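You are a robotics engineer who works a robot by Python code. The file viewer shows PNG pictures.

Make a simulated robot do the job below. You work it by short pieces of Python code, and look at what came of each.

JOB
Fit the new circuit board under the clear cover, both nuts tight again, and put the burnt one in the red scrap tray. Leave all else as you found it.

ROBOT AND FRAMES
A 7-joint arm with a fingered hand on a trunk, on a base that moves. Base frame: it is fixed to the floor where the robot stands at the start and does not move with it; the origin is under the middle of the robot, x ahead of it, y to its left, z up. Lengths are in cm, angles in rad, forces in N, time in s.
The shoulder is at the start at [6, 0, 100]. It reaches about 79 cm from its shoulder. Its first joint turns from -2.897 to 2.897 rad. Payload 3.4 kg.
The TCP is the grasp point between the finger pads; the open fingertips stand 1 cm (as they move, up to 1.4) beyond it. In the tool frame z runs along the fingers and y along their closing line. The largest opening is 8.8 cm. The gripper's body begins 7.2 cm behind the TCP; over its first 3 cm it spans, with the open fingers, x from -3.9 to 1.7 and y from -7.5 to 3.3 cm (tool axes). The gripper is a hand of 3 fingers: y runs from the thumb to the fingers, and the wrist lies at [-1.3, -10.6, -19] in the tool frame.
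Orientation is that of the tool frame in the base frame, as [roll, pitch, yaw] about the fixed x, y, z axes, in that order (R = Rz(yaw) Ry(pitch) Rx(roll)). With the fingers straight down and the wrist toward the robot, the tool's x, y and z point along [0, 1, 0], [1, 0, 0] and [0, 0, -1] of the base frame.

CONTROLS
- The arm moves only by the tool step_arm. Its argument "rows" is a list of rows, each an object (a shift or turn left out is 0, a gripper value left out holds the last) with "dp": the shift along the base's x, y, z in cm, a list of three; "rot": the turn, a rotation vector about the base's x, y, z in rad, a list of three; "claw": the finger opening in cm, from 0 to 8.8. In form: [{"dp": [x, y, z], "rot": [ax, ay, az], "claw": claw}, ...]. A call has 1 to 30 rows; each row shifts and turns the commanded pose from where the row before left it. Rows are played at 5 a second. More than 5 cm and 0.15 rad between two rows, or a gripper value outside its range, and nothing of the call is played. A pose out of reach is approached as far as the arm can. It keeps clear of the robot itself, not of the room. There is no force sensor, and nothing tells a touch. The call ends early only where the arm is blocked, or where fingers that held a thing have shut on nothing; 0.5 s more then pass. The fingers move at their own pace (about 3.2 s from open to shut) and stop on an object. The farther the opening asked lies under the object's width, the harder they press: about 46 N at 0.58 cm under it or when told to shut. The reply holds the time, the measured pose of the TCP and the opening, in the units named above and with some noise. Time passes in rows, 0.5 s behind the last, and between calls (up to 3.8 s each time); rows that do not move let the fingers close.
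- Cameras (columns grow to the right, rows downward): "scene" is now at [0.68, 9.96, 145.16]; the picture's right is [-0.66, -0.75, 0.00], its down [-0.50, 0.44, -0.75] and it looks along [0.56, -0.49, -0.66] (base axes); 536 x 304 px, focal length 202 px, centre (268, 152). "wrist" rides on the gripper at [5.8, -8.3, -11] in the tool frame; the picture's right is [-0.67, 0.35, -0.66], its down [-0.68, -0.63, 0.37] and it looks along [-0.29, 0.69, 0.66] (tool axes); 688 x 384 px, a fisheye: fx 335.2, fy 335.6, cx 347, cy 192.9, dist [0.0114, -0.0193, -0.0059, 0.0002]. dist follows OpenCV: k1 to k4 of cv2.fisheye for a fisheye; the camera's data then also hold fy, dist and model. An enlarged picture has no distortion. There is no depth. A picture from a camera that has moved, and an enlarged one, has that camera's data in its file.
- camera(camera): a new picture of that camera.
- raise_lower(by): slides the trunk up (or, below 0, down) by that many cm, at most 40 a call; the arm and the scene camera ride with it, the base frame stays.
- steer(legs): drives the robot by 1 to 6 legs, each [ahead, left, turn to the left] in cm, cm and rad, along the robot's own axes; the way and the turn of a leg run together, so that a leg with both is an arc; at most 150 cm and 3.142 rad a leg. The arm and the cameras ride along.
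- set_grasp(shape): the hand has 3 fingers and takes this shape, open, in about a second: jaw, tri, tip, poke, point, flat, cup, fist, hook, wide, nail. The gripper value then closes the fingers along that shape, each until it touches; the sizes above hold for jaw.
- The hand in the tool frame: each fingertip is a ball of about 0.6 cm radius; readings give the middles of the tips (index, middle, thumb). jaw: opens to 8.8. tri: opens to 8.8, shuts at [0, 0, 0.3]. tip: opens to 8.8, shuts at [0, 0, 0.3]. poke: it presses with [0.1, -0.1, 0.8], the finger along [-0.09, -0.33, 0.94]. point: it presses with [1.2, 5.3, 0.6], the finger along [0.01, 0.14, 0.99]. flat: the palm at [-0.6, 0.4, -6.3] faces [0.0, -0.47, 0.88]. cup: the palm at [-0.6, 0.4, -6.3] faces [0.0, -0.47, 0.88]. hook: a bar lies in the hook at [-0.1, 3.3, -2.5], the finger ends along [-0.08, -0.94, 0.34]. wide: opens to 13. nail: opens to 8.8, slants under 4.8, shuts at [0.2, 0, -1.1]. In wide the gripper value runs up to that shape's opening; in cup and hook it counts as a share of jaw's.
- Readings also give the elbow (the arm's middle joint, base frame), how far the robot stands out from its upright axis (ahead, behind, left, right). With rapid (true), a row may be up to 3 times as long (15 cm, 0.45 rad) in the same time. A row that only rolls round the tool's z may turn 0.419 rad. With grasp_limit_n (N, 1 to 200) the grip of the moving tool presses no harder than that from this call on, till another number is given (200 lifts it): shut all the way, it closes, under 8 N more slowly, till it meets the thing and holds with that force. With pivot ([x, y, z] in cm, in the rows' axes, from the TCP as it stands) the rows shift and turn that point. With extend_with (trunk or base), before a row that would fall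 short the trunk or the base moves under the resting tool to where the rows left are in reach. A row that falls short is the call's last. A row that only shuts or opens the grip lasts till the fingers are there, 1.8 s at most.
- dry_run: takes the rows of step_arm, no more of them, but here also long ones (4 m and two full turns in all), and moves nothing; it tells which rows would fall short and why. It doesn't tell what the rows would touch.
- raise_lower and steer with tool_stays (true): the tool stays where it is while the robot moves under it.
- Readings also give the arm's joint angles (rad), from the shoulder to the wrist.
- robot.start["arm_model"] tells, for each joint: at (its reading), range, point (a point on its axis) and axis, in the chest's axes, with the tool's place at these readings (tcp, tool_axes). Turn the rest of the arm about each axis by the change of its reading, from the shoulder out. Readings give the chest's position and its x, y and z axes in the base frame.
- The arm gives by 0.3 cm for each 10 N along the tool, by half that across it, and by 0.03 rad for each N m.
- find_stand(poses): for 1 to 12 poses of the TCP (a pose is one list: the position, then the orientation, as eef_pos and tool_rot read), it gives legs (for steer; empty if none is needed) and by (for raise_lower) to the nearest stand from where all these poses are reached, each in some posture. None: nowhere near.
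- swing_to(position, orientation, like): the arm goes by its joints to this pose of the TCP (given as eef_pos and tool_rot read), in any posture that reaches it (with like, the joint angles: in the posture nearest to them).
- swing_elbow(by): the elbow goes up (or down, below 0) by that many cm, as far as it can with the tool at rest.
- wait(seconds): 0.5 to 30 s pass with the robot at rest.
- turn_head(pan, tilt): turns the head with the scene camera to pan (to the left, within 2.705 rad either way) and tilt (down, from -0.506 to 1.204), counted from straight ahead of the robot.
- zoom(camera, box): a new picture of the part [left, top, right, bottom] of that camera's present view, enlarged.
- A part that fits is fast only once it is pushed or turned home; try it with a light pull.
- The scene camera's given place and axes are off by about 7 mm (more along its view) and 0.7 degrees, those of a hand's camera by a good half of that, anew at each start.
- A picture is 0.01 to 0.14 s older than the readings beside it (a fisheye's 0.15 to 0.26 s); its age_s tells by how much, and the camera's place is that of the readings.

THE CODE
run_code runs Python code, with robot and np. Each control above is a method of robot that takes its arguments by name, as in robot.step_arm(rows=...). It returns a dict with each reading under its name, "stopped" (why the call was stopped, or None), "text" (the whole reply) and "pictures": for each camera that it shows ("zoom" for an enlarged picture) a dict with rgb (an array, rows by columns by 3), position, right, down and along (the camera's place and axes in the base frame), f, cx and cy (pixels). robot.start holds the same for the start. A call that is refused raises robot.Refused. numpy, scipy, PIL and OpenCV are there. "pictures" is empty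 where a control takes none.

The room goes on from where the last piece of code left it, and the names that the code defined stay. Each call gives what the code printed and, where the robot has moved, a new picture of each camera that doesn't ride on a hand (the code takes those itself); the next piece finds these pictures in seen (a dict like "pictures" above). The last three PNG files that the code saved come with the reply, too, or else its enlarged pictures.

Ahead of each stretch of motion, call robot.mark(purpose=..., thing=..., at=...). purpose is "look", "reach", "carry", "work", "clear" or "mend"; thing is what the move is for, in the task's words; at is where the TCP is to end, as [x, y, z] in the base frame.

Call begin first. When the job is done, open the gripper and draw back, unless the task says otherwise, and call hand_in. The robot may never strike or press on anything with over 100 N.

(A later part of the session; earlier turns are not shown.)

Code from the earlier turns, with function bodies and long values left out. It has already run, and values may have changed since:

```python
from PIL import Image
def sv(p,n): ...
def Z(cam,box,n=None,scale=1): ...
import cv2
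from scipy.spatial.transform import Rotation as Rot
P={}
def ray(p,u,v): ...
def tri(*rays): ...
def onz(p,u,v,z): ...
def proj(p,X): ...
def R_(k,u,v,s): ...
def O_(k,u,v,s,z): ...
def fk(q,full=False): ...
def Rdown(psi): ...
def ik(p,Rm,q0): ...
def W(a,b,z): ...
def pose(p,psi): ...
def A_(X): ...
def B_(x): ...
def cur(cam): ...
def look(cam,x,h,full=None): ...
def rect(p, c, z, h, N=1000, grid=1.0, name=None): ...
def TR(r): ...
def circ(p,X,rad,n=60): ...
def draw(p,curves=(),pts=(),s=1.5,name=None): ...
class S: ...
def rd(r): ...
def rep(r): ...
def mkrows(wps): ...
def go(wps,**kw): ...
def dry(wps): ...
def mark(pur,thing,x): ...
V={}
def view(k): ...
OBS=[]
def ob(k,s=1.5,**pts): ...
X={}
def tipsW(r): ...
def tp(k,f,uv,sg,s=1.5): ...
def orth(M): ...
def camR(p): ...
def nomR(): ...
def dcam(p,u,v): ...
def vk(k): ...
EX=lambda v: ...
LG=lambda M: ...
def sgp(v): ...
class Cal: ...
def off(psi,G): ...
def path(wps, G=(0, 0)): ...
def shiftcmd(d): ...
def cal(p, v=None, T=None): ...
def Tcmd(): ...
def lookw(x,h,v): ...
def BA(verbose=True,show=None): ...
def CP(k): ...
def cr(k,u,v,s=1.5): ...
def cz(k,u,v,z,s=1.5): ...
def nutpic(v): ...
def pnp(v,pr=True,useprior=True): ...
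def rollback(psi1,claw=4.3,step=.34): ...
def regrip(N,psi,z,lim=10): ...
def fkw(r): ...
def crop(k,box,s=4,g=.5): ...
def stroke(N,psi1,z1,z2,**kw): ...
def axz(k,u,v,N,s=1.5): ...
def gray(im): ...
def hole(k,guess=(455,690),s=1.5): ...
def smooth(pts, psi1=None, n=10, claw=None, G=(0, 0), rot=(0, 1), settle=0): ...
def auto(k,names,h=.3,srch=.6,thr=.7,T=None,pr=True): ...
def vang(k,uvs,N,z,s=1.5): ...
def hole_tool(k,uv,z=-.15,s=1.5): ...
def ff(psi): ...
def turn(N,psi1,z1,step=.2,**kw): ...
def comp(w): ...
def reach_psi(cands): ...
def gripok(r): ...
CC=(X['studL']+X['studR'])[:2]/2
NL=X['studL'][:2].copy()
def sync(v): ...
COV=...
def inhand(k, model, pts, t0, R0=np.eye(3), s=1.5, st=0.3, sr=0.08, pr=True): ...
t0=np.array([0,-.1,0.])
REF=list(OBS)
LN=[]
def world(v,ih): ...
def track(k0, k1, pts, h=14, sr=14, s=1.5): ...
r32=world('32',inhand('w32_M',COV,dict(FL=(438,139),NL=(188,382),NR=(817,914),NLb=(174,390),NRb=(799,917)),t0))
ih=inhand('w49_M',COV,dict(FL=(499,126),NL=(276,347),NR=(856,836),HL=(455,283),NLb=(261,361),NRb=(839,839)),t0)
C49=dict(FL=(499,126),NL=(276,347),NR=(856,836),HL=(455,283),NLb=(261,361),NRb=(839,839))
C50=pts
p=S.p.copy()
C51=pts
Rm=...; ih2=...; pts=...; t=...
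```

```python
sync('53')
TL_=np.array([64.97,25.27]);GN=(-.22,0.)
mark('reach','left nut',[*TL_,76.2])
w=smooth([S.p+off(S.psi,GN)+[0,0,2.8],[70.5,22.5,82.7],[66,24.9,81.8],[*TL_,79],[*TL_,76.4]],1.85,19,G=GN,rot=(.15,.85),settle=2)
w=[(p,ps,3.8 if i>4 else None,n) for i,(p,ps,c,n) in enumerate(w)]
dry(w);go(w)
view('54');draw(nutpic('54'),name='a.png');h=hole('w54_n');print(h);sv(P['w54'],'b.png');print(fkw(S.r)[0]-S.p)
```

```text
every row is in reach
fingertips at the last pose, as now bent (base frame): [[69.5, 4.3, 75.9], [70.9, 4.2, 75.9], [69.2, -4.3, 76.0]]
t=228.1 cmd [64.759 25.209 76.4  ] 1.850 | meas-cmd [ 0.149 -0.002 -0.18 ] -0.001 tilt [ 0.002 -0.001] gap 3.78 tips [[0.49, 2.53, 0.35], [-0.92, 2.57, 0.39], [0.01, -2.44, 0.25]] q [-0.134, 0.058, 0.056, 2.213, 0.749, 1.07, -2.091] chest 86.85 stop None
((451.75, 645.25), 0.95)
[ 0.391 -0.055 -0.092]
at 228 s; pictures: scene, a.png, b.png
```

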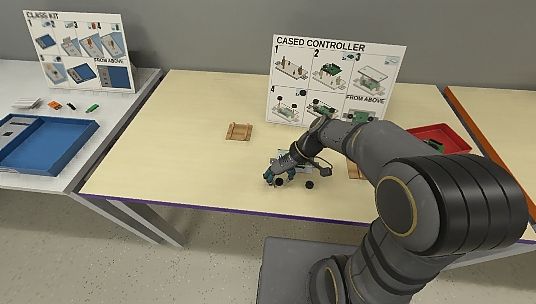

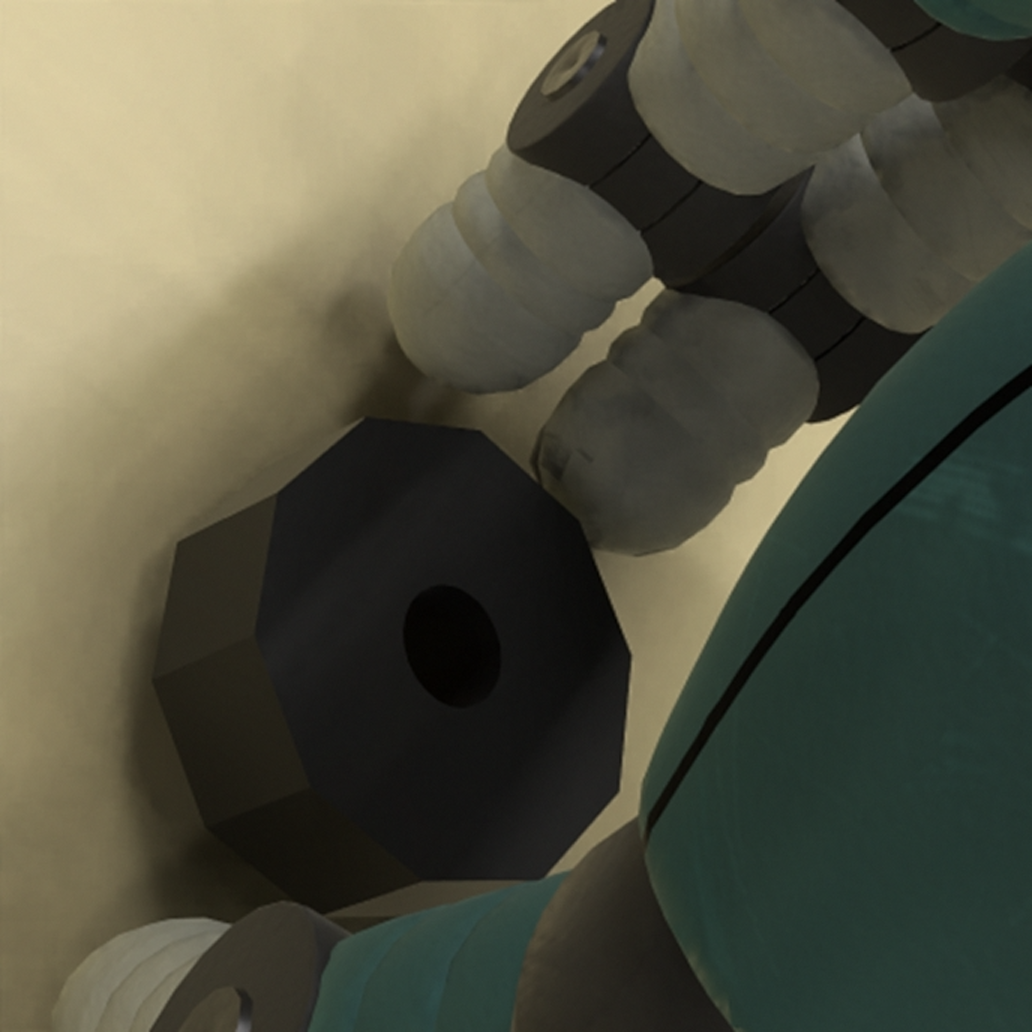

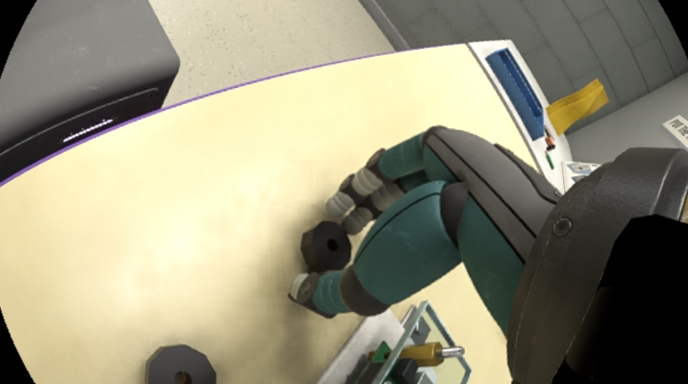

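```python
RN,HN=1.305,1.24
NUT={'c':[0,0,0]}
for k in range(10):
    a=np.radians(-18+36*k);NUT['t%d'%k]=[RN*np.cos(a),RN*np.sin(a),0];NUT['b%d'%k]=[RN*np.cos(a),RN*np.sin(a),-HN]
tn=np.array([0,-.22,.12])
N54=dict(c=(452,646),t0=(481,431),t1=(364,417),t2=(277,492),t3=(256,636),t4=(310,789),t5=(423,881),t6=(544,880),t7=(620,791),t8=(632,656),t9=(581,522),b2=(177,542),b3=(153,681),b4=(207,826))
ih=inhand('w54_n',NUT,N54,tn)
dw=Rot.from_rotvec([0,0,S.psi]).apply(ih[0]-np.array([0,-.25,.14]));dw[2]=np.clip(dw[2],-.2,.1);print(dw)
P['w54_R']=lookw([65,16,76],3,'54')
```

```text
in hand [ 0.679 -0.476 -0.519] rot [-0.057 -0.067  0.673] sd [0.03  0.019 0.04  0.007 0.007 0.005] res [0.026 0.061 0.077 0.061 0.015 0.028 0.05  0.064 0.049 0.052 0.051 0.092 0.084 0.105]
[ 0.03   0.715 -0.2  ]
at 228 s; pictures: 392_zoom.png
```

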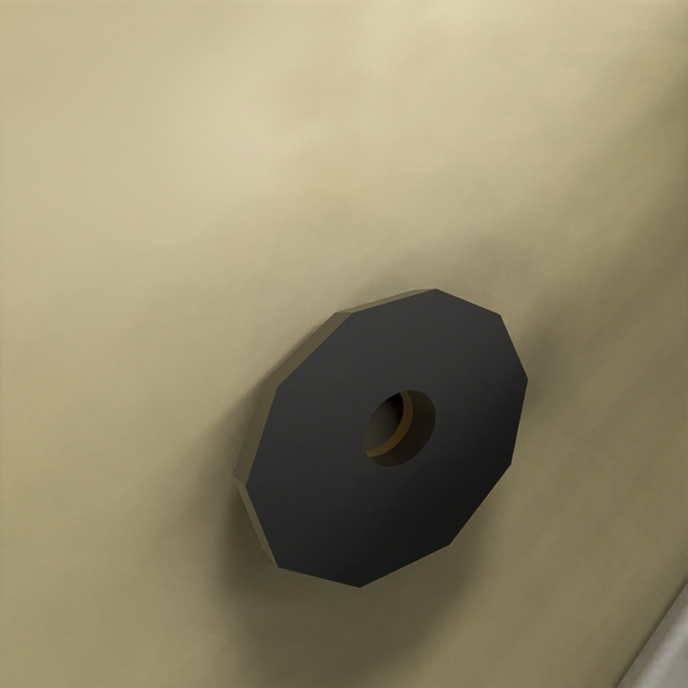

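```python
N54={(k if k=='c' else k[0]+str((int(k[1])+1)%10)):v for k,v in N54.items()}
ih=inhand('w54_n',NUT,N54,tn,sr=.1)
N4=dict(c=(574,383),t2=(523,233),t1=(598,246),t0=(662,313),t9=(692,400),t8=(683,483),t3=(463,283),t4=(446,372),t5=(479,470),b3=(396,314),b4=(379,401),b5=(411,496))
i4=inhand('w4_R',NUT,N4,tn,sr=.1);print(world('4',i4)[0]-X['nutR'])
for HN_ in (1.15,1.2,1.25):
    M={k:([v[0],v[1],-HN_] if k[0]=='b' else v) for k,v in NUT.items()};inhand('w54_n',M,N54,tn,sr=.1)
```

```text
in hand [ 0.68  -0.477 -0.52 ] rot [-0.031 -0.081  0.047] sd [0.03  0.019 0.04  0.007 0.007 0.005] res [0.026 0.06  0.077 0.062 0.018 0.026 0.049 0.065 0.051 0.053 0.051 0.092 0.084 0.104]
in hand [ 0.619 -0.471 -0.599] rot [-0.041 -0.073 -0.005] sd [0.034 0.02  0.046 0.007 0.008 0.005] res [0.018 0.079 0.062 0.056 0.069 0.061 0.043 0.003 0.039 0.071 0.068 0.095]
[-0.689 -0.287 -0.774]
in hand [ 0.559 -0.401 -0.371] rot [-0.019 -0.055  0.046] sd [0.03  0.019 0.04  0.007 0.007 0.005] res [0.022 0.042 0.06  0.048 0.011 0.022 0.034 0.048 0.036 0.037 0.034 0.071 0.067 0.083]
in hand [ 0.627 -0.443 -0.455] rot [-0.026 -0.069  0.047] sd [0.03  0.019 0.04  0.007 0.007 0.005] res [0.024 0.052 0.07  0.056 0.014 0.024 0.042 0.057 0.044 0.046 0.043 0.083 0.077 0.095]
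in hand [ 0.693 -0.485 -0.536] rot [-0.033 -0.084  0.047] sd [0.03  0.019 0.04  0.007 0.007 0.005] res [0.026 0.062 0.079 0.064 0.019 0.026 0.051 0.067 0.053 0.055 0.053 0.094 0.086 0.107]
at 228 s; pictures: none, as the robot has not moved
```

```python
def nutmodel(RN,HN):
    M={'c':[0,0,0]}
    for k in range(10):
        a=np.radians(-18+36*k);M['t%d'%k]=[RN*np.cos(a),RN*np.sin(a),0];M['b%d'%k]=[RN*np.cos(a),RN*np.sin(a),-HN]
    return M
for HN_ in (.85,.9,.95,1.0):
    print(HN_);inhand('w54_n',nutmodel(1.3,HN_),N54,tn,sr=.1);i4=inhand('w4_R',nutmodel(1.3,HN_),N4,tn,sr=.1);print(world('4',i4)[0]-X['nutR'])
```

```text
0.85
in hand [ 0.132 -0.132  0.147] rot [0.    0.008 0.045] sd [0.031 0.019 0.041 0.007 0.007 0.004] res [0.003 0.014 0.003 0.007 0.017 0.004 0.011 0.011 0.01  0.002 0.015 0.021 0.015 0.018]
in hand [-0.055 -0.065  0.238] rot [-0.001  0.022 -0.002] sd [0.036 0.022 0.048 0.008 0.008 0.004] res [0.02  0.016 0.019 0.034 0.011 0.029 0.028 0.019 0.012 0.038 0.013 0.023]
[0.037 0.03  0.059]
0.9
in hand [ 0.193 -0.171  0.075] rot [-0.001 -0.     0.045] sd [0.031 0.019 0.041 0.007 0.007 0.004] res [0.006 0.005 0.01  0.005 0.011 0.008 0.005 0.007 0.004 0.003 0.01  0.006 0.001 0.009]
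in hand [ 0.024 -0.112  0.142] rot [-0.004  0.013 -0.002] sd [0.036 0.021 0.048 0.008 0.008 0.004] res [0.019 0.018 0.017 0.033 0.017 0.02  0.024 0.015 0.005 0.024 0.003 0.015]
[-0.049 -0.008 -0.037]
0.95
in hand [ 0.257 -0.211 -0.002] rot [-0.003 -0.009  0.045] sd [0.031 0.019 0.041 0.007 0.007 0.004] res [0.01  0.004 0.02  0.014 0.005 0.012 0.005 0.012 0.004 0.008 0.008 0.015 0.016 0.022]
in hand [ 0.107 -0.162  0.042] rot [-0.007  0.004 -0.003] sd [0.035 0.021 0.047 0.008 0.008 0.005] res [0.017 0.025 0.019 0.034 0.024 0.013 0.022 0.013 0.004 0.016 0.014 0.021]
[-0.138 -0.047 -0.137]
1.0
in hand [ 0.324 -0.253 -0.082] rot [-0.005 -0.019  0.045] sd [0.031 0.019 0.041 0.007 0.007 0.005] res [0.014 0.014 0.031 0.023 0.001 0.015 0.011 0.02  0.012 0.015 0.011 0.03  0.031 0.039]
in hand [ 0.191 -0.213 -0.062] rot [-0.011 -0.007 -0.003] sd [0.035 0.021 0.047 0.008 0.008 0.005] res [0.017 0.034 0.025 0.035 0.032 0.015 0.023 0.012 0.01  0.02  0.026 0.034]
[-0.229 -0.086 -0.24 ]
at 228 s; pictures: none, as the robot has not moved
```

```python
NUT=nutmodel(1.3,.885)
ih=inhand('w54_n',NUT,N54,tn,sr=.1)
dw=Rot.from_rotvec([0,0,S.psi]).apply(ih[0]-np.array([0,-.25,.14]));print(dw)
go([(S.p+dw,None,3.3,1),(None,None,0,1)],grasp_limit_n=10)
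view('55');draw(nutpic('55'),s=1,name='a.png');print(hole('w55_n'))
if gripok(S.r):
    mark('carry','left nut',[*NL,79.9])
    w=smooth([S.p+off(S.psi,GN)+[0,0,2.5],[67.5,25.4,81.7],[71.5,25.5,82.4],[*NL,81.8],[*NL,81.2]],2.8,15,G=GN,rot=(.15,.75),settle=3)
    dry(w);go(w)
    view('56');draw(nutpic('56'),name='b.png');print(hole('w56_n'))
    P['w56_L']=lookw([73.1,24,78.5],5.5,'56');draw(P['w56_L'],name='c.png')
```

```text
in hand [ 0.174 -0.159  0.097] rot [-0.     0.002  0.045] sd [0.031 0.019 0.041 0.007 0.007 0.004] res [0.005 0.008 0.007 0.003 0.013 0.007 0.007 0.007 0.006 0.001 0.012 0.01  0.004 0.008]
[-0.136  0.142 -0.043]
t=230.3 cmd [64.623 25.352 76.357] 1.850 | meas-cmd [ 0.219 -0.031 -0.127] -0.003 tilt [ 0.001 -0.001] gap 1.91 tips [[0.48, 1.33, 0.28], [-1.05, 1.43, 0.3], [0.04, -1.74, 0.16]] q [-0.138, 0.054, 0.059, 2.218, 0.75, 1.066, -2.089] chest 86.85 stop None
((457.75, 696.25), 0.93)
every row is in reach
fingertips at the last pose, as now bent (base frame): [[75.9, -2.3, 80.8], [76.9, -1.1, 80.8], [78.5, -3.9, 80.9]]
t=234.0 cmd [72.884 25.348 81.2  ] 2.800 | meas-cmd [ 0.183 -0.1   -0.07 ] -0.004 tilt [-0.002 -0.004] gap 1.73 tips [[0.48, 1.33, 0.28], [-0.82, 1.37, 0.47], [0.09, -1.68, 0.19]] q [-0.185, 0.543, 0.148, 1.381, 0.318, 1.74, -2.487] chest 86.85 stop None
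((453.25, 700.75), 0.95)
at 234 s; pictures: scene, a.png, b.png, c.png
```

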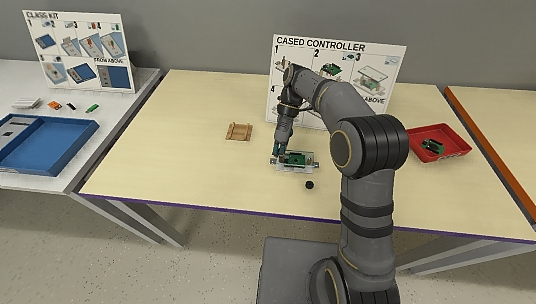

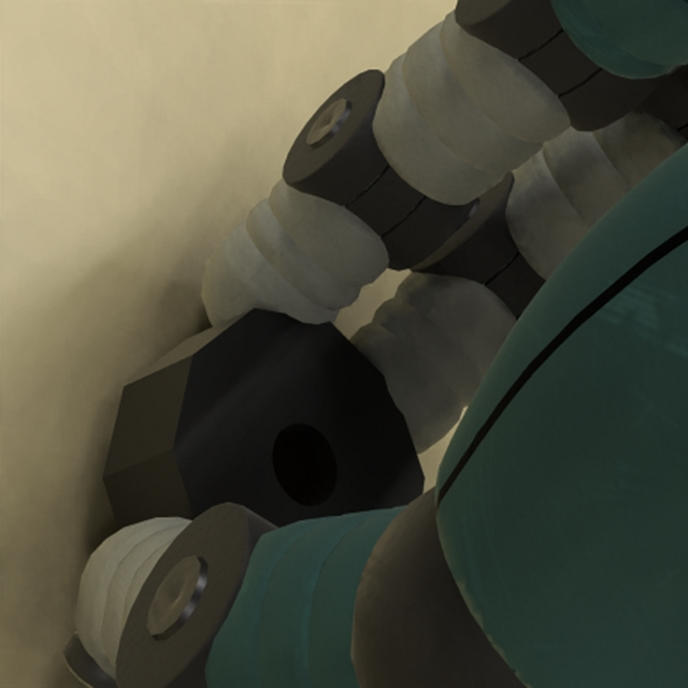

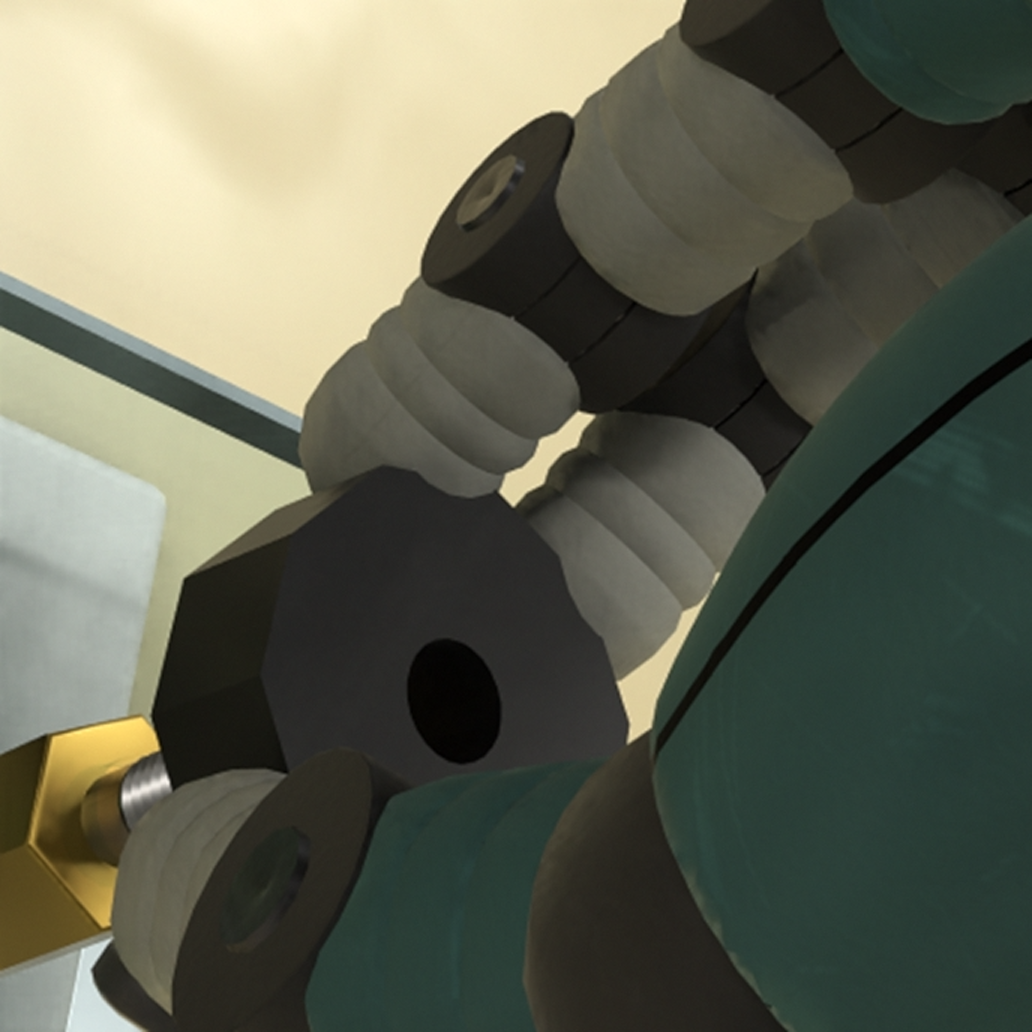

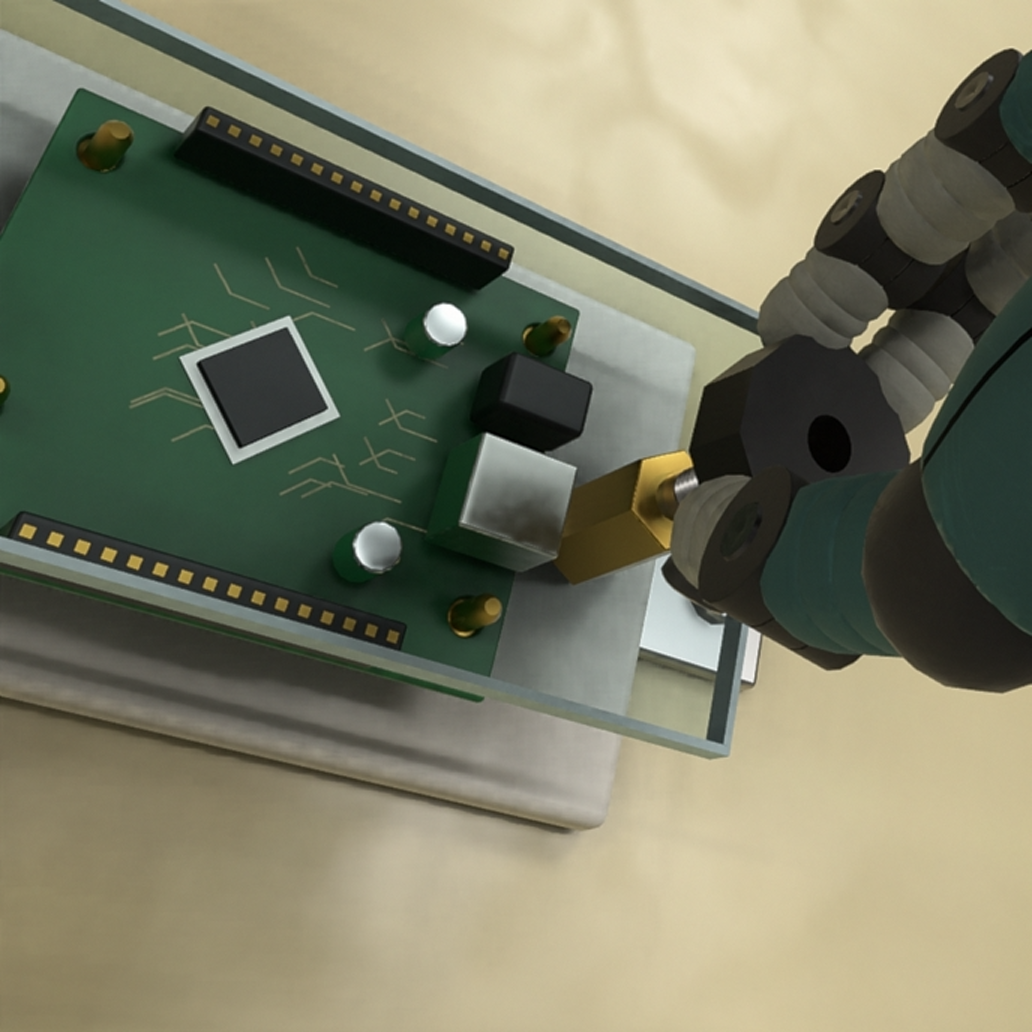

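```python
for n in ('hN0','hN15','hF0','hF15','brdNR','brdNL','brdFL','brdFR'): X['B_'+n]=X[n]+[.034,-.03,0]
ob('w56_L',pinNR=(119,131),pinNL=(563,324),pinFL=(493,606),B_hN15=(213,121),B_hN0=(503,254),B_hF15=(27,531),B_hF0=(393,636),B_brdNR=(80,88),B_brdNL=(579,310))
pnp('56');REF+=[o for o in OBS if o[0]=='w56_L']
N56=dict(c=(454,701),t2=(381,465),t3=(283,536),t4=(262,676),b3=(184,579),b4=(153,715),t9=(629,725))
ih=inhand('w56_n',NUT,N56,np.array([-.05,-.3,.14]),st=.1,sr=.05)
t,Rm=world('56',ih);print('top',t-[*NL,0],'bottom',t+Rm@[0,0,-1.25]-[*NL,0],LG(Rm))
hx=[cz('w56_n',*uv,77.97) for uv in [(140,716),(48,735),(28,842),(107,929)]];print('post',(hx[0]+hx[3])/2-[*NL,0],hx[0]+hx[2]-hx[1]-[*NL,0],np.linalg.norm(hx[0]-hx[3]))
P['s56_ctl']=Z('scene',[258,140,306,168]);q=CP('s56_ctl')
top=np.array([t+Rm@NUT['t%d'%(k%10)] for k in range(11)])
draw(q,[proj(q,B_(top)),proj(q,B_(top-.885*Rm[:,2]))],proj(q,B_([X[k] for k in ('tabLf','tabLn','pinNL','pinFR','pinNR')])),s=2,name='a.png');
```

```text
56 T-cmd [ 0.04  -0.108 -0.046] rot [-0.003 -0.    -0.007] T-read [-0.087 -0.006 -0.001] res {'pinNR': 0.021, 'pinNL': 0.031, 'pinFL': 0.009, 'B_hN15': 0.013, 'B_hN0': 0.01, 'B_hF15': 0.014, 'B_hF0': 0.012, 'B_brdNR': 0.01, 'B_brdNL': 0.019}
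in hand [-0.07  -0.32   0.077] rot [ 0.041  0.017 -0.013] sd [0.04  0.024 0.053 0.01  0.012 0.007] res [0.    0.008 0.031 0.018 0.003 0.013 0.007]
top [ 0.141 -0.038 81.23 ] bottom [ 0.143 -0.097 79.982] [-0.014  0.065  2.779]
post [ 0.009  0.027 77.97 ] [ 0.008  0.016 77.97 ] 1.3315372335516147
at 234 s; pictures: a.png
```

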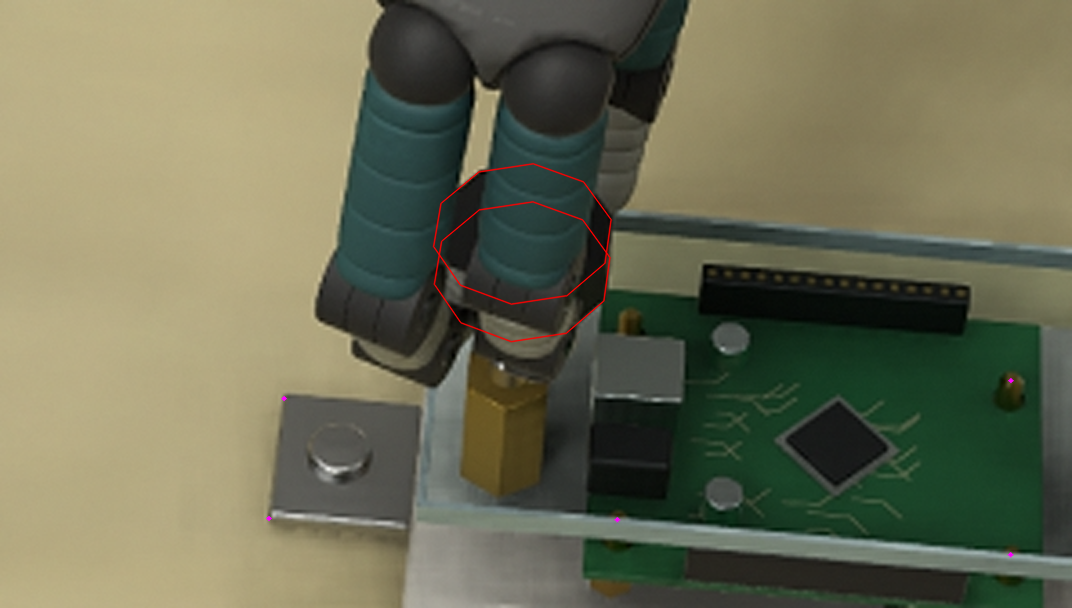

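```python
LM=['pinNR','pinNL','pinFL','pinFR','B_hN15','B_hN0','B_hF15','B_hF0','B_brdNR','B_brdNL']
go([(S.p+[-.12,.1,-.42],None,None,2),(None,None,None,2)])
view('57');draw(nutpic('57'),s=1,name='a.png');P['w57_L']=lookw([73.1,24,78.5],5.5,'57')
auto('w57_L',LM,thr=.8,srch=.35);print(hole('w57_n'))
t,Rm=world('57',ih);print('top',t-[*NL,0],'bottom',t+Rm@[0,0,-1.25]-[*NL,0])
```

```text
t=235.0 cmd [72.764 25.448 80.78 ] 2.800 | meas-cmd [ 0.159 -0.16  -0.1  ] -0.004 tilt [-0.002 -0.004] gap 1.71 tips [[0.48, 1.33, 0.28], [-0.92, 1.3, 0.22], [0.14, -1.72, 0.32]] q [-0.187, 0.543, 0.148, 1.391, 0.318, 1.726, -2.489] chest 86.85 stop None
57 T-cmd [ 0.062 -0.078 -0.017] rot [-0.002 -0.    -0.008] T-read [-0.063  0.052  0.042] res {'pinNR': 0.023, 'pinNL': 0.024, 'pinFL': 0.01, 'B_hN15': 0.012, 'B_hN0': 0.011, 'B_hF15': 0.017, 'B_hF0': 0.015, 'B_brdNR': 0.006, 'B_brdNL': 0.016}
{'pinNR': 0.99, 'pinNL': 0.99, 'pinFL': 0.99, 'B_hN15': 1.0, 'B_hN0': 1.0, 'B_hF15': 0.99, 'B_hF0': 1.0, 'B_brdNR': 1.0, 'B_brdNL': 1.0}
((445.75, 705.25), 0.96)
top [ 0.044  0.091 80.84 ] bottom [ 0.046  0.034 79.591]
at 235 s; pictures: scene, a.png
```

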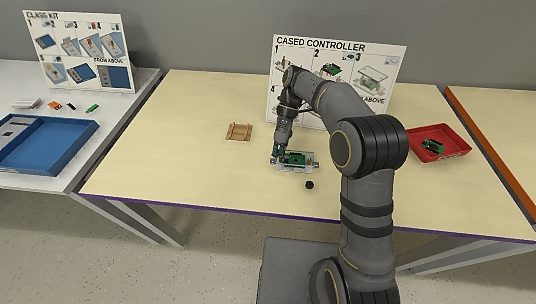

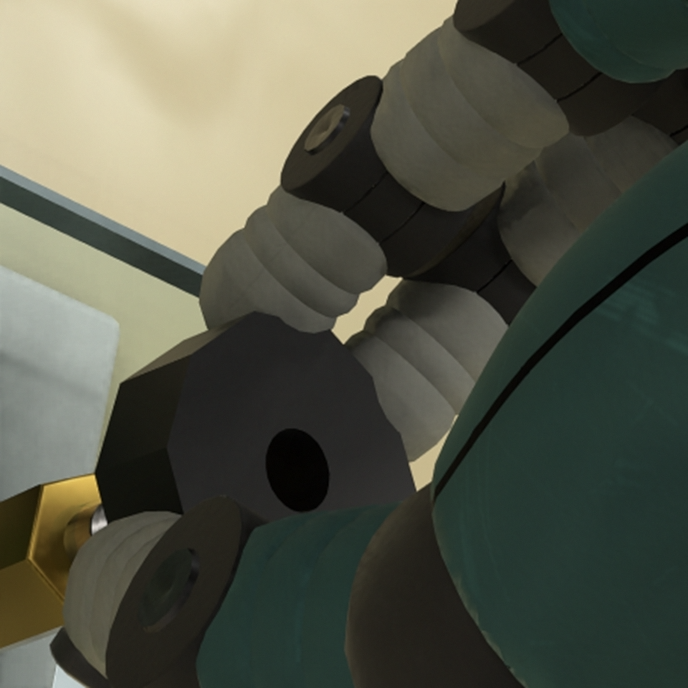

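```python
p=S.p.copy()
go([(p+[-.05,-.01,-.15],None,None,1),(p+[-.05,-.02,-.9],None,None,3),(None,None,None,2)])
view('58');draw(nutpic('58'),name='a.png');P['w58_L']=lookw([73.1,24,78.5],5.5,'58')
auto('w58_L',LM,thr=.8,srch=.35);h=hole('w58_n');print(h,axz('w58_n',*h[0],NL))
```

```text
t=236.5 cmd [72.714 25.428 79.88 ] 2.800 | meas-cmd [ 0.219 -0.082  0.01 ] -0.004 tilt [-0.002 -0.004] gap 1.79 tips [[0.57, 1.19, 0.23], [-0.92, 1.3, 0.22], [0.08, -1.65, 0.2]] q [-0.185, 0.548, 0.15, 1.412, 0.314, 1.702, -2.498] chest 86.86 stop None
58 T-cmd [ 0.056 -0.123  0.068] rot [ 0.001 -0.002 -0.011] T-read [-0.075 -0.059  0.058] res {'pinNR': 0.016, 'pinNL': 0.018, 'pinFL': 0.019, 'B_hN15': 0.008, 'B_hN0': 0.001, 'B_hF15': 0.022, 'B_hF0': 0.02, 'B_brdNR': 0.009, 'B_brdNL': 0.011}
{'pinNR': 0.98, 'pinNL': 0.98, 'pinFL': 0.95, 'B_hN15': 1.0, 'B_hN0': 0.99, 'B_hF15': 0.91, 'B_hF0': 0.97, 'B_brdNR': 0.99, 'B_brdNL': 0.99}
((456.25, 702.25), 0.97) (np.float64(80.07), 0.016)
at 237 s; pictures: scene, a.png
```

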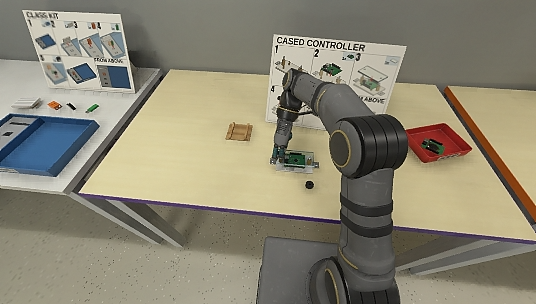

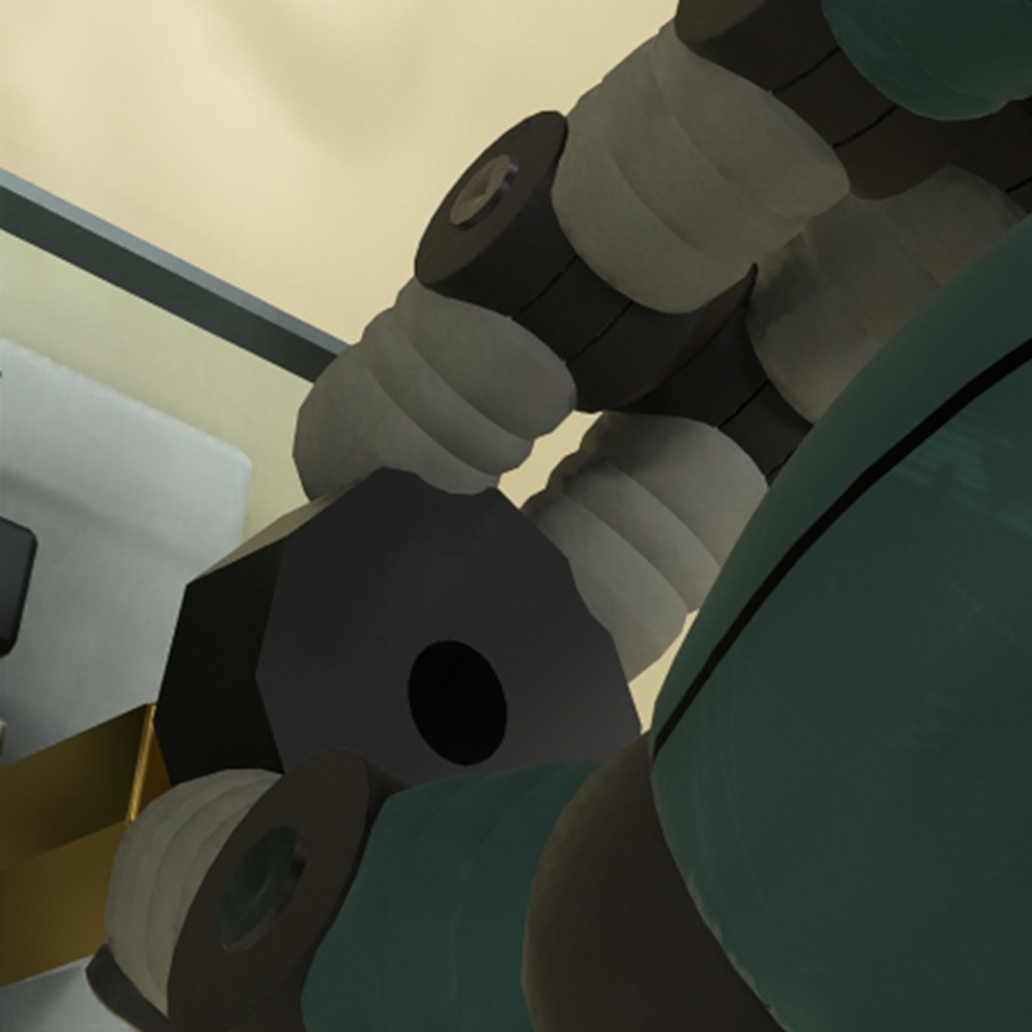

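```python
def ff(psi):
    k=[-2.4,-1,.2,1.3,2.8]
    return np.array([np.interp(psi,k,[.08,.03,0,.05,.06]),np.interp(psi,k,[-.06,0,.03,0,-.09]),np.interp(psi,k,[-.1,0,0,-.03,-.04])])
mark('work','left nut',[*NL,79.5]);GN=(-.24,-.02)
p0=reach_psi([-2.4,-2.3,-2.2,-2.1,-2.0]);TURN=S.psi-p0
r=turn(NL,p0,79.74)
view('59');draw(nutpic('59'),s=1,name='a.png');P['w59_L']=lookw([73,23,78.5],5.5,'59');draw(P['w59_L'],name='b.png');print(hole('w59_n'),TURN/2/np.pi)
```

```text
t=242.2 cmd [73.025 25.425 79.84 ] -2.400 | meas-cmd [ 0.099 -0.048 -0.17 ] 0.002 tilt [ 0.002 -0.003] gap 1.76 tips [[0.51, 1.31, 0.31], [-0.84, 1.43, 0.38], [0.06, -1.62, 0.2]] q [-0.353, 0.616, 0.253, 1.323, -0.232, 1.862, 3.021] chest 86.91 stop None
((466.75, 684.25), 0.95) 0.8276057040778557
at 242 s; pictures: scene, a.png, b.png
```

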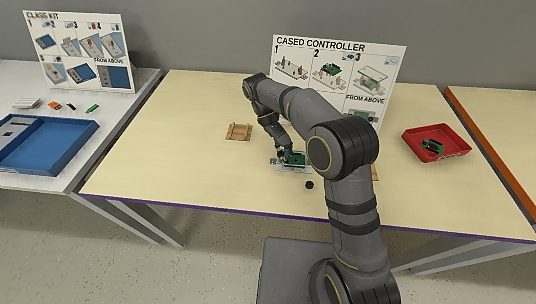

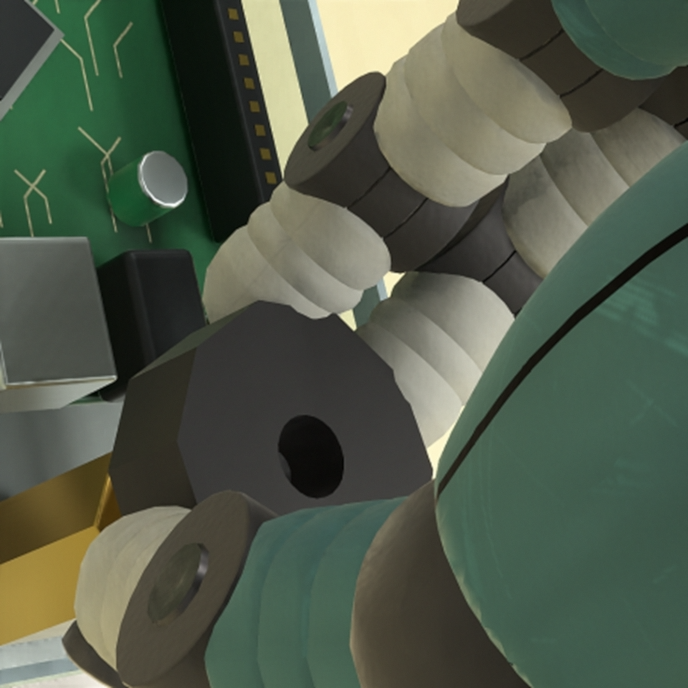

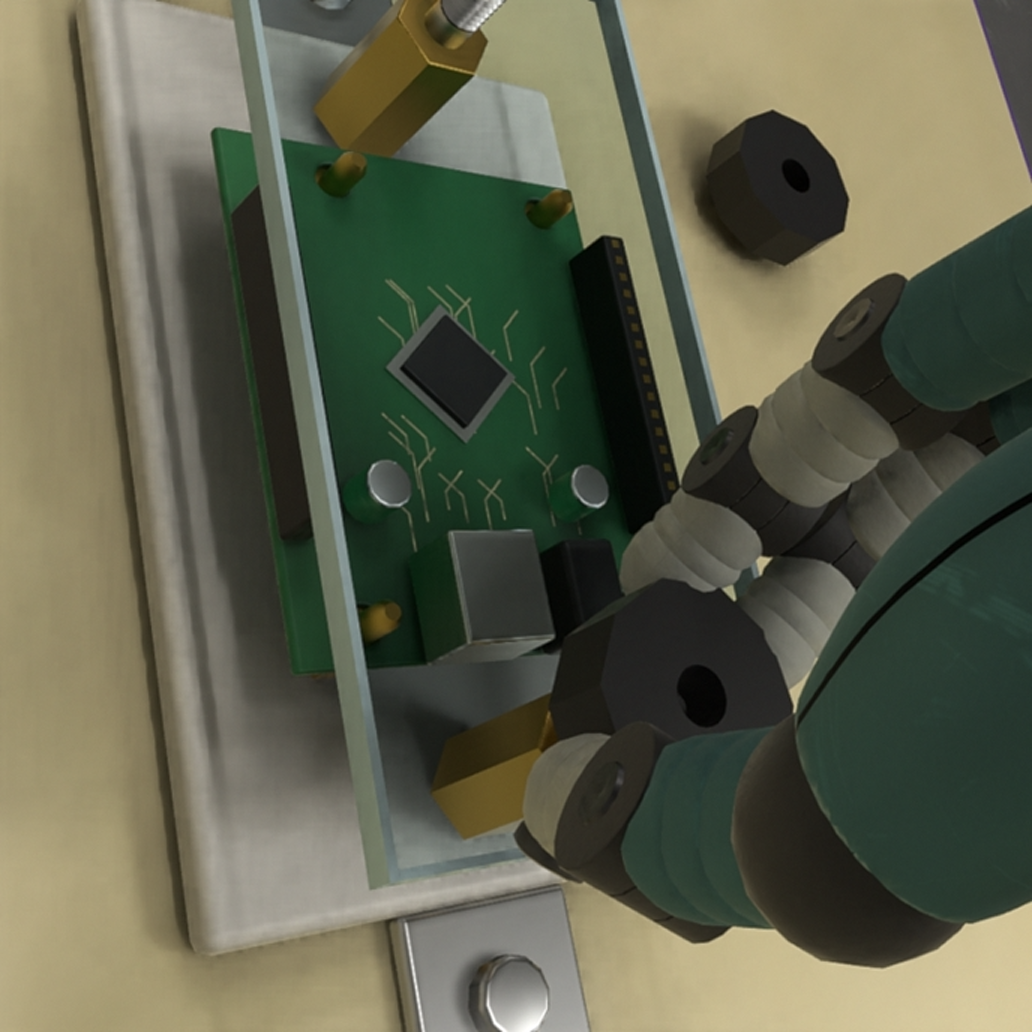

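```python
ob('w59_L',pinFR=(359,161),pinNR=(566,198),pinFL=(393,611),B_hN15=(615,243),B_brdFR=(220,127),B_brdFL=(304,671))
pnp('59');REF+=[o for o in OBS if o[0]=='w59_L'];zt=axz('w59_n',466.75,684.25,NL);print(zt)
LM2=['pinFR','pinNR','pinFL','B_hN15','B_brdFR','B_brdFL']
ims=[]
if zt[0]<80.02:
  for i in range(3):
    z=79.9-.1*TURN/2/np.pi
    r=regrip(NL,reach_psi([2.9,2.8,2.7,2.6]),z);ims.append(nutpic('x')['rgb'][170:,60:560])
    if not gripok(r): break
    p0=reach_psi([-2.3,-2.2,-2.1,-2.0]);TURN+=S.psi-p0
    r=turn(NL,p0,z-.09,step=.22);ims.append(nutpic('x')['rgb'][170:,60:560])
    if not gripok(r): break
print(TURN/2/np.pi)
Image.fromarray(np.hstack(ims).astype('uint8')).resize((250*len(ims),259)).save('a.png')
view('60');draw(nutpic('60'),s=1,name='b.png');P['w60_L']=lookw([73,23,78.5],5.5,'60');auto('w60_L',LM2,thr=.8);h=hole('w60_n');print(h,axz('w60_n',*h[0],NL))
```

```text
59 T-cmd [ 0.165 -0.061 -0.02 ] rot [-0.   -0.    0.04] T-read [ 0.007 -0.017  0.07 ] res {'pinFR': 0.01, 'pinNR': 0.013, 'pinFL': 0.015, 'B_hN15': 0.015, 'B_brdFR': 0.007, 'B_brdFL': 0.012}
(np.float64(79.957), 0.015)
t=249.3 cmd [72.821 25.418 79.857] 2.900 | meas-cmd [ 0.24  -0.097 -0.117] -0.005 tilt [0.001 0.001] gap 1.78 tips [[0.5, 1.35, 0.27], [-0.99, 1.66, 0.24], [-0.05, -1.55, 0.27]] q [-0.571, 0.599, -0.372, 1.377, 0.483, 1.799, -2.733] chest 86.81 stop None
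t=254.7 cmd [73.047 25.437 79.82 ] -2.300 | meas-cmd [ 0.102 -0.039 -0.09 ] -0.002 tilt [0.003 0.001] gap 1.74 tips [[0.58, 1.27, 0.41], [-0.89, 1.58, 0.4], [0.2, -1.6, 0.16]] q [-0.415, 0.595, 0.19, 1.353, -0.251, 1.834, 2.927] chest 86.78 stop None
t=261.7 cmd [72.821 25.418 79.774] 2.900 | meas-cmd [ 0.229 -0.069 -0.314] -0.002 tilt [0.001 0.001] gap 1.79 tips [[0.5, 1.41, 0.21], [-1.04, 1.39, 0.33], [0.03, -1.74, 0.27]] q [-0.609, 0.609, -0.424, 1.379, 0.503, 1.803, -2.751] chest 86.81 stop None
t=267.1 cmd [73.047 25.437 79.737] -2.300 | meas-cmd [ 0.266  0.036 -0.157] -0.005 tilt [-0.002 -0.004] gap 1.79 tips [[0.5, 1.41, 0.21], [-0.91, 1.51, 0.23], [0.04, -1.45, 0.17]] q [-0.445, 0.606, 0.145, 1.34, -0.237, 1.836, 2.915] chest 86.85 stop None
t=274.1 cmd [72.821 25.418 79.692] 2.900 | meas-cmd [ 0.343  0.051 -0.222] -0.002 tilt [0.005 0.003] gap 1.88 tips [[0.48, 1.6, 0.29], [-0.99, 1.51, 0.39], [-0.04, -1.59, 0.29]] q [-0.632, 0.616, -0.459, 1.377, 0.522, 1.808, -2.761] chest 86.76 stop None
t=279.5 cmd [73.047 25.437 79.655] -2.300 | meas-cmd [ 0.126  0.174 -0.245] 0.006 tilt [-0.003  0.004] gap 1.62 tips [[0.59, 1.45, 0.36], [-0.99, 1.51, 0.39], [0.07, -1.51, 0.24]] q [-0.473, 0.595, 0.105, 1.351, -0.218, 1.824, 2.89] chest 86.8 stop None
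3.310422816311423
60 T-cmd [ 0.095  0.133 -0.13 ] rot [0.004 0.003 0.014] T-read [-0.042 -0.04   0.053] res {'pinFR': 0.009, 'pinNR': 0.023, 'pinFL': 0.016, 'B_hN15': 0.021, 'B_brdFR': 0.009, 'B_brdFL': 0.015}
{'pinFR': 0.97, 'pinNR': 0.99, 'pinFL': 0.99, 'B_hN15': 1.0, 'B_brdFR': 1.0, 'B_brdFL': 0.89}
((460.75, 643.75), 0.58) (np.float64(79.74), 0.005)
at 279 s; pictures: scene, a.png, b.png
```

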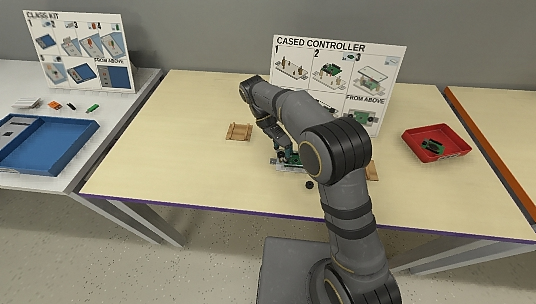

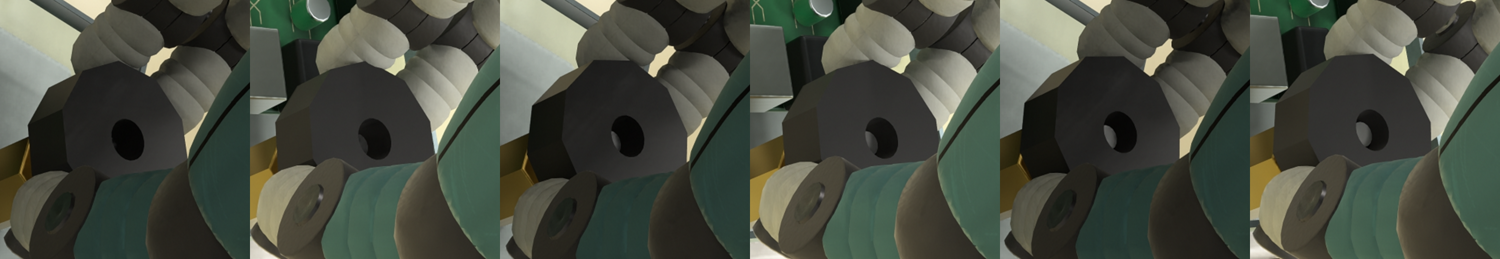

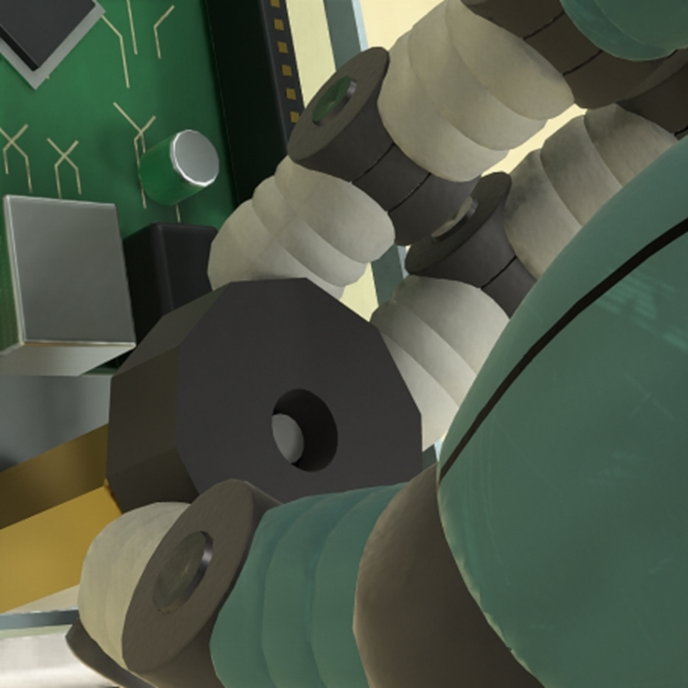

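```python
from scipy.optimize import minimize
from scipy.ndimage import map_coordinates
def nutfit(v,N,zt,name=None):
    q=CP('w%s_n'%v);im=rect(q,N,zt,2,400);g=np.log(im.astype('float32')+8);g=cv2.GaussianBlur(g,(0,0),1.2)
    # use the edges on the side that the thumb does not hide
    psi=V[v]['psi']
    def score(th,da,db,R=1.3):
        tot=0
        for k in range(10):
            a0=th+k*np.pi/5;am=a0+np.pi/10;rel=(np.degrees(am-psi)+180)%360-180
            if not -65<rel<150: continue
            u=np.linspace(.08,.92,12)[:,None]
            p=R*((1-u)*[np.cos(a0),np.sin(a0)]+u*[np.cos(a0+np.pi/5),np.sin(a0+np.pi/5)])+[da,db];nn=np.array([np.cos(am),np.sin(am)])*.02
            d=sum(np.abs(map_coordinates(g[...,c],(199.5-100*(p+nn)).T,order=1)-map_coordinates(g[...,c],(199.5-100*(p-nn)).T,order=1)) for c in (0,2))
            tot+=np.sqrt(d).mean()
        return tot
    best=max(((score(th,da,db),th,da,db) for th in np.radians(np.arange(0,36,4)) for da in (-.04,0,.04) for db in (-.04,0,.04)))
    x0=np.array(best[1:]);x=minimize(lambda x:-score(*x),x0,method='Nelder-Mead',options=dict(initial_simplex=np.vstack([x0,x0+np.diag([.03,.015,.015])]),xatol=1e-3)).x
    im=(255*(im/255)**.5).astype('uint8');a=x[0]+np.arange(11)*np.pi/5
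    pts=np.stack([199.5-100*(1.3*np.sin(a)+x[2]),199.5-100*(1.3*np.cos(a)+x[1])],1)
    for c in pts: cv2.circle(im,(int(c[0]*16),int(c[1]*16)),40,(255,0,0),-1,cv2.LINE_AA,4)
    ang=np.degrees(x[0])%36;y=Cal.T[v][1][:,1];ph=np.degrees(np.arctan2(y[1],y[0]))
    print(v,'nut corner angle',round(ang,1),'rel. to hand',round((ang-ph)%36,1),'hand',round(ph,1),'centre',x[1:])
    if name: Image.fromarray(im).save(name)
    return ang,im
a60,_=nutfit('60',NL,79.73,'c.png')
S.p=S.p+np.array([.08,.14,-.08]);GN=(-.18,0.)
# grip with a flat between the two fingers
c=np.radians(a60+18+36*np.arange(-2,8));p1=float(c[c<=2.95].max());print(p1)
p1=reach_psi([p1,p1-np.pi/5])
r=regrip(NL,p1,79.53,lim=14)
view('61');draw(nutpic('61'),s=1,name='a.png');P['w61_L']=lookw([73.1,24,78.5],5.5,'61');auto('w61_L',LM,thr=.8,srch=.4);print((np.array([*NL,79.73])-Cal.T['61'][0])@Cal.T['61'][1]);a61,im=nutfit('61',NL,79.73,'b.png')
```

```text
60 nut corner angle 5.9 rel. to hand 28.8 hand -131.0 centre [0.012 0.001]
2.9295546025453962
t=286.6 cmd [72.86 25.47 79.57] 2.930 | meas-cmd [ 0.046 -0.027 -0.09 ] -0.000 tilt [ 0.001 -0.   ] gap 1.96 tips [[0.55, 1.41, 0.32], [-0.97, 1.39, 0.3], [-0.02, -1.76, 0.23]] q [-0.639, 0.625, -0.464, 1.367, 0.51, 1.822, -2.786] chest 86.76 stop None
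61 T-cmd [ 0.154 -0.093  0.06 ] rot [ 0.002  0.004 -0.002] T-read [ 0.117 -0.051  0.166] res {'pinNR': 0.037, 'pinNL': 0.038, 'pinFL': 0.047, 'B_hN15': 0.008, 'B_hN0': 0.009, 'B_hF15': 0.04, 'B_hF0': 0.038, 'B_brdNR': 0.02, 'B_brdNL': 0.016}
{'pinNR': 0.88, 'pinNL': 0.94, 'pinFL': 0.88, 'B_hN15': 0.98, 'B_hN0': 0.99, 'B_hF15': 0.85, 'B_hF0': 0.89, 'B_brdNR': 0.96, 'B_brdNL': 0.93}
[-0.163  0.094 -0.099]
61 nut corner angle 4.9 rel. to hand 17.2 hand 167.7 centre [0.004 0.054]
at 287 s; pictures: scene, c.png, a.png, b.png
```

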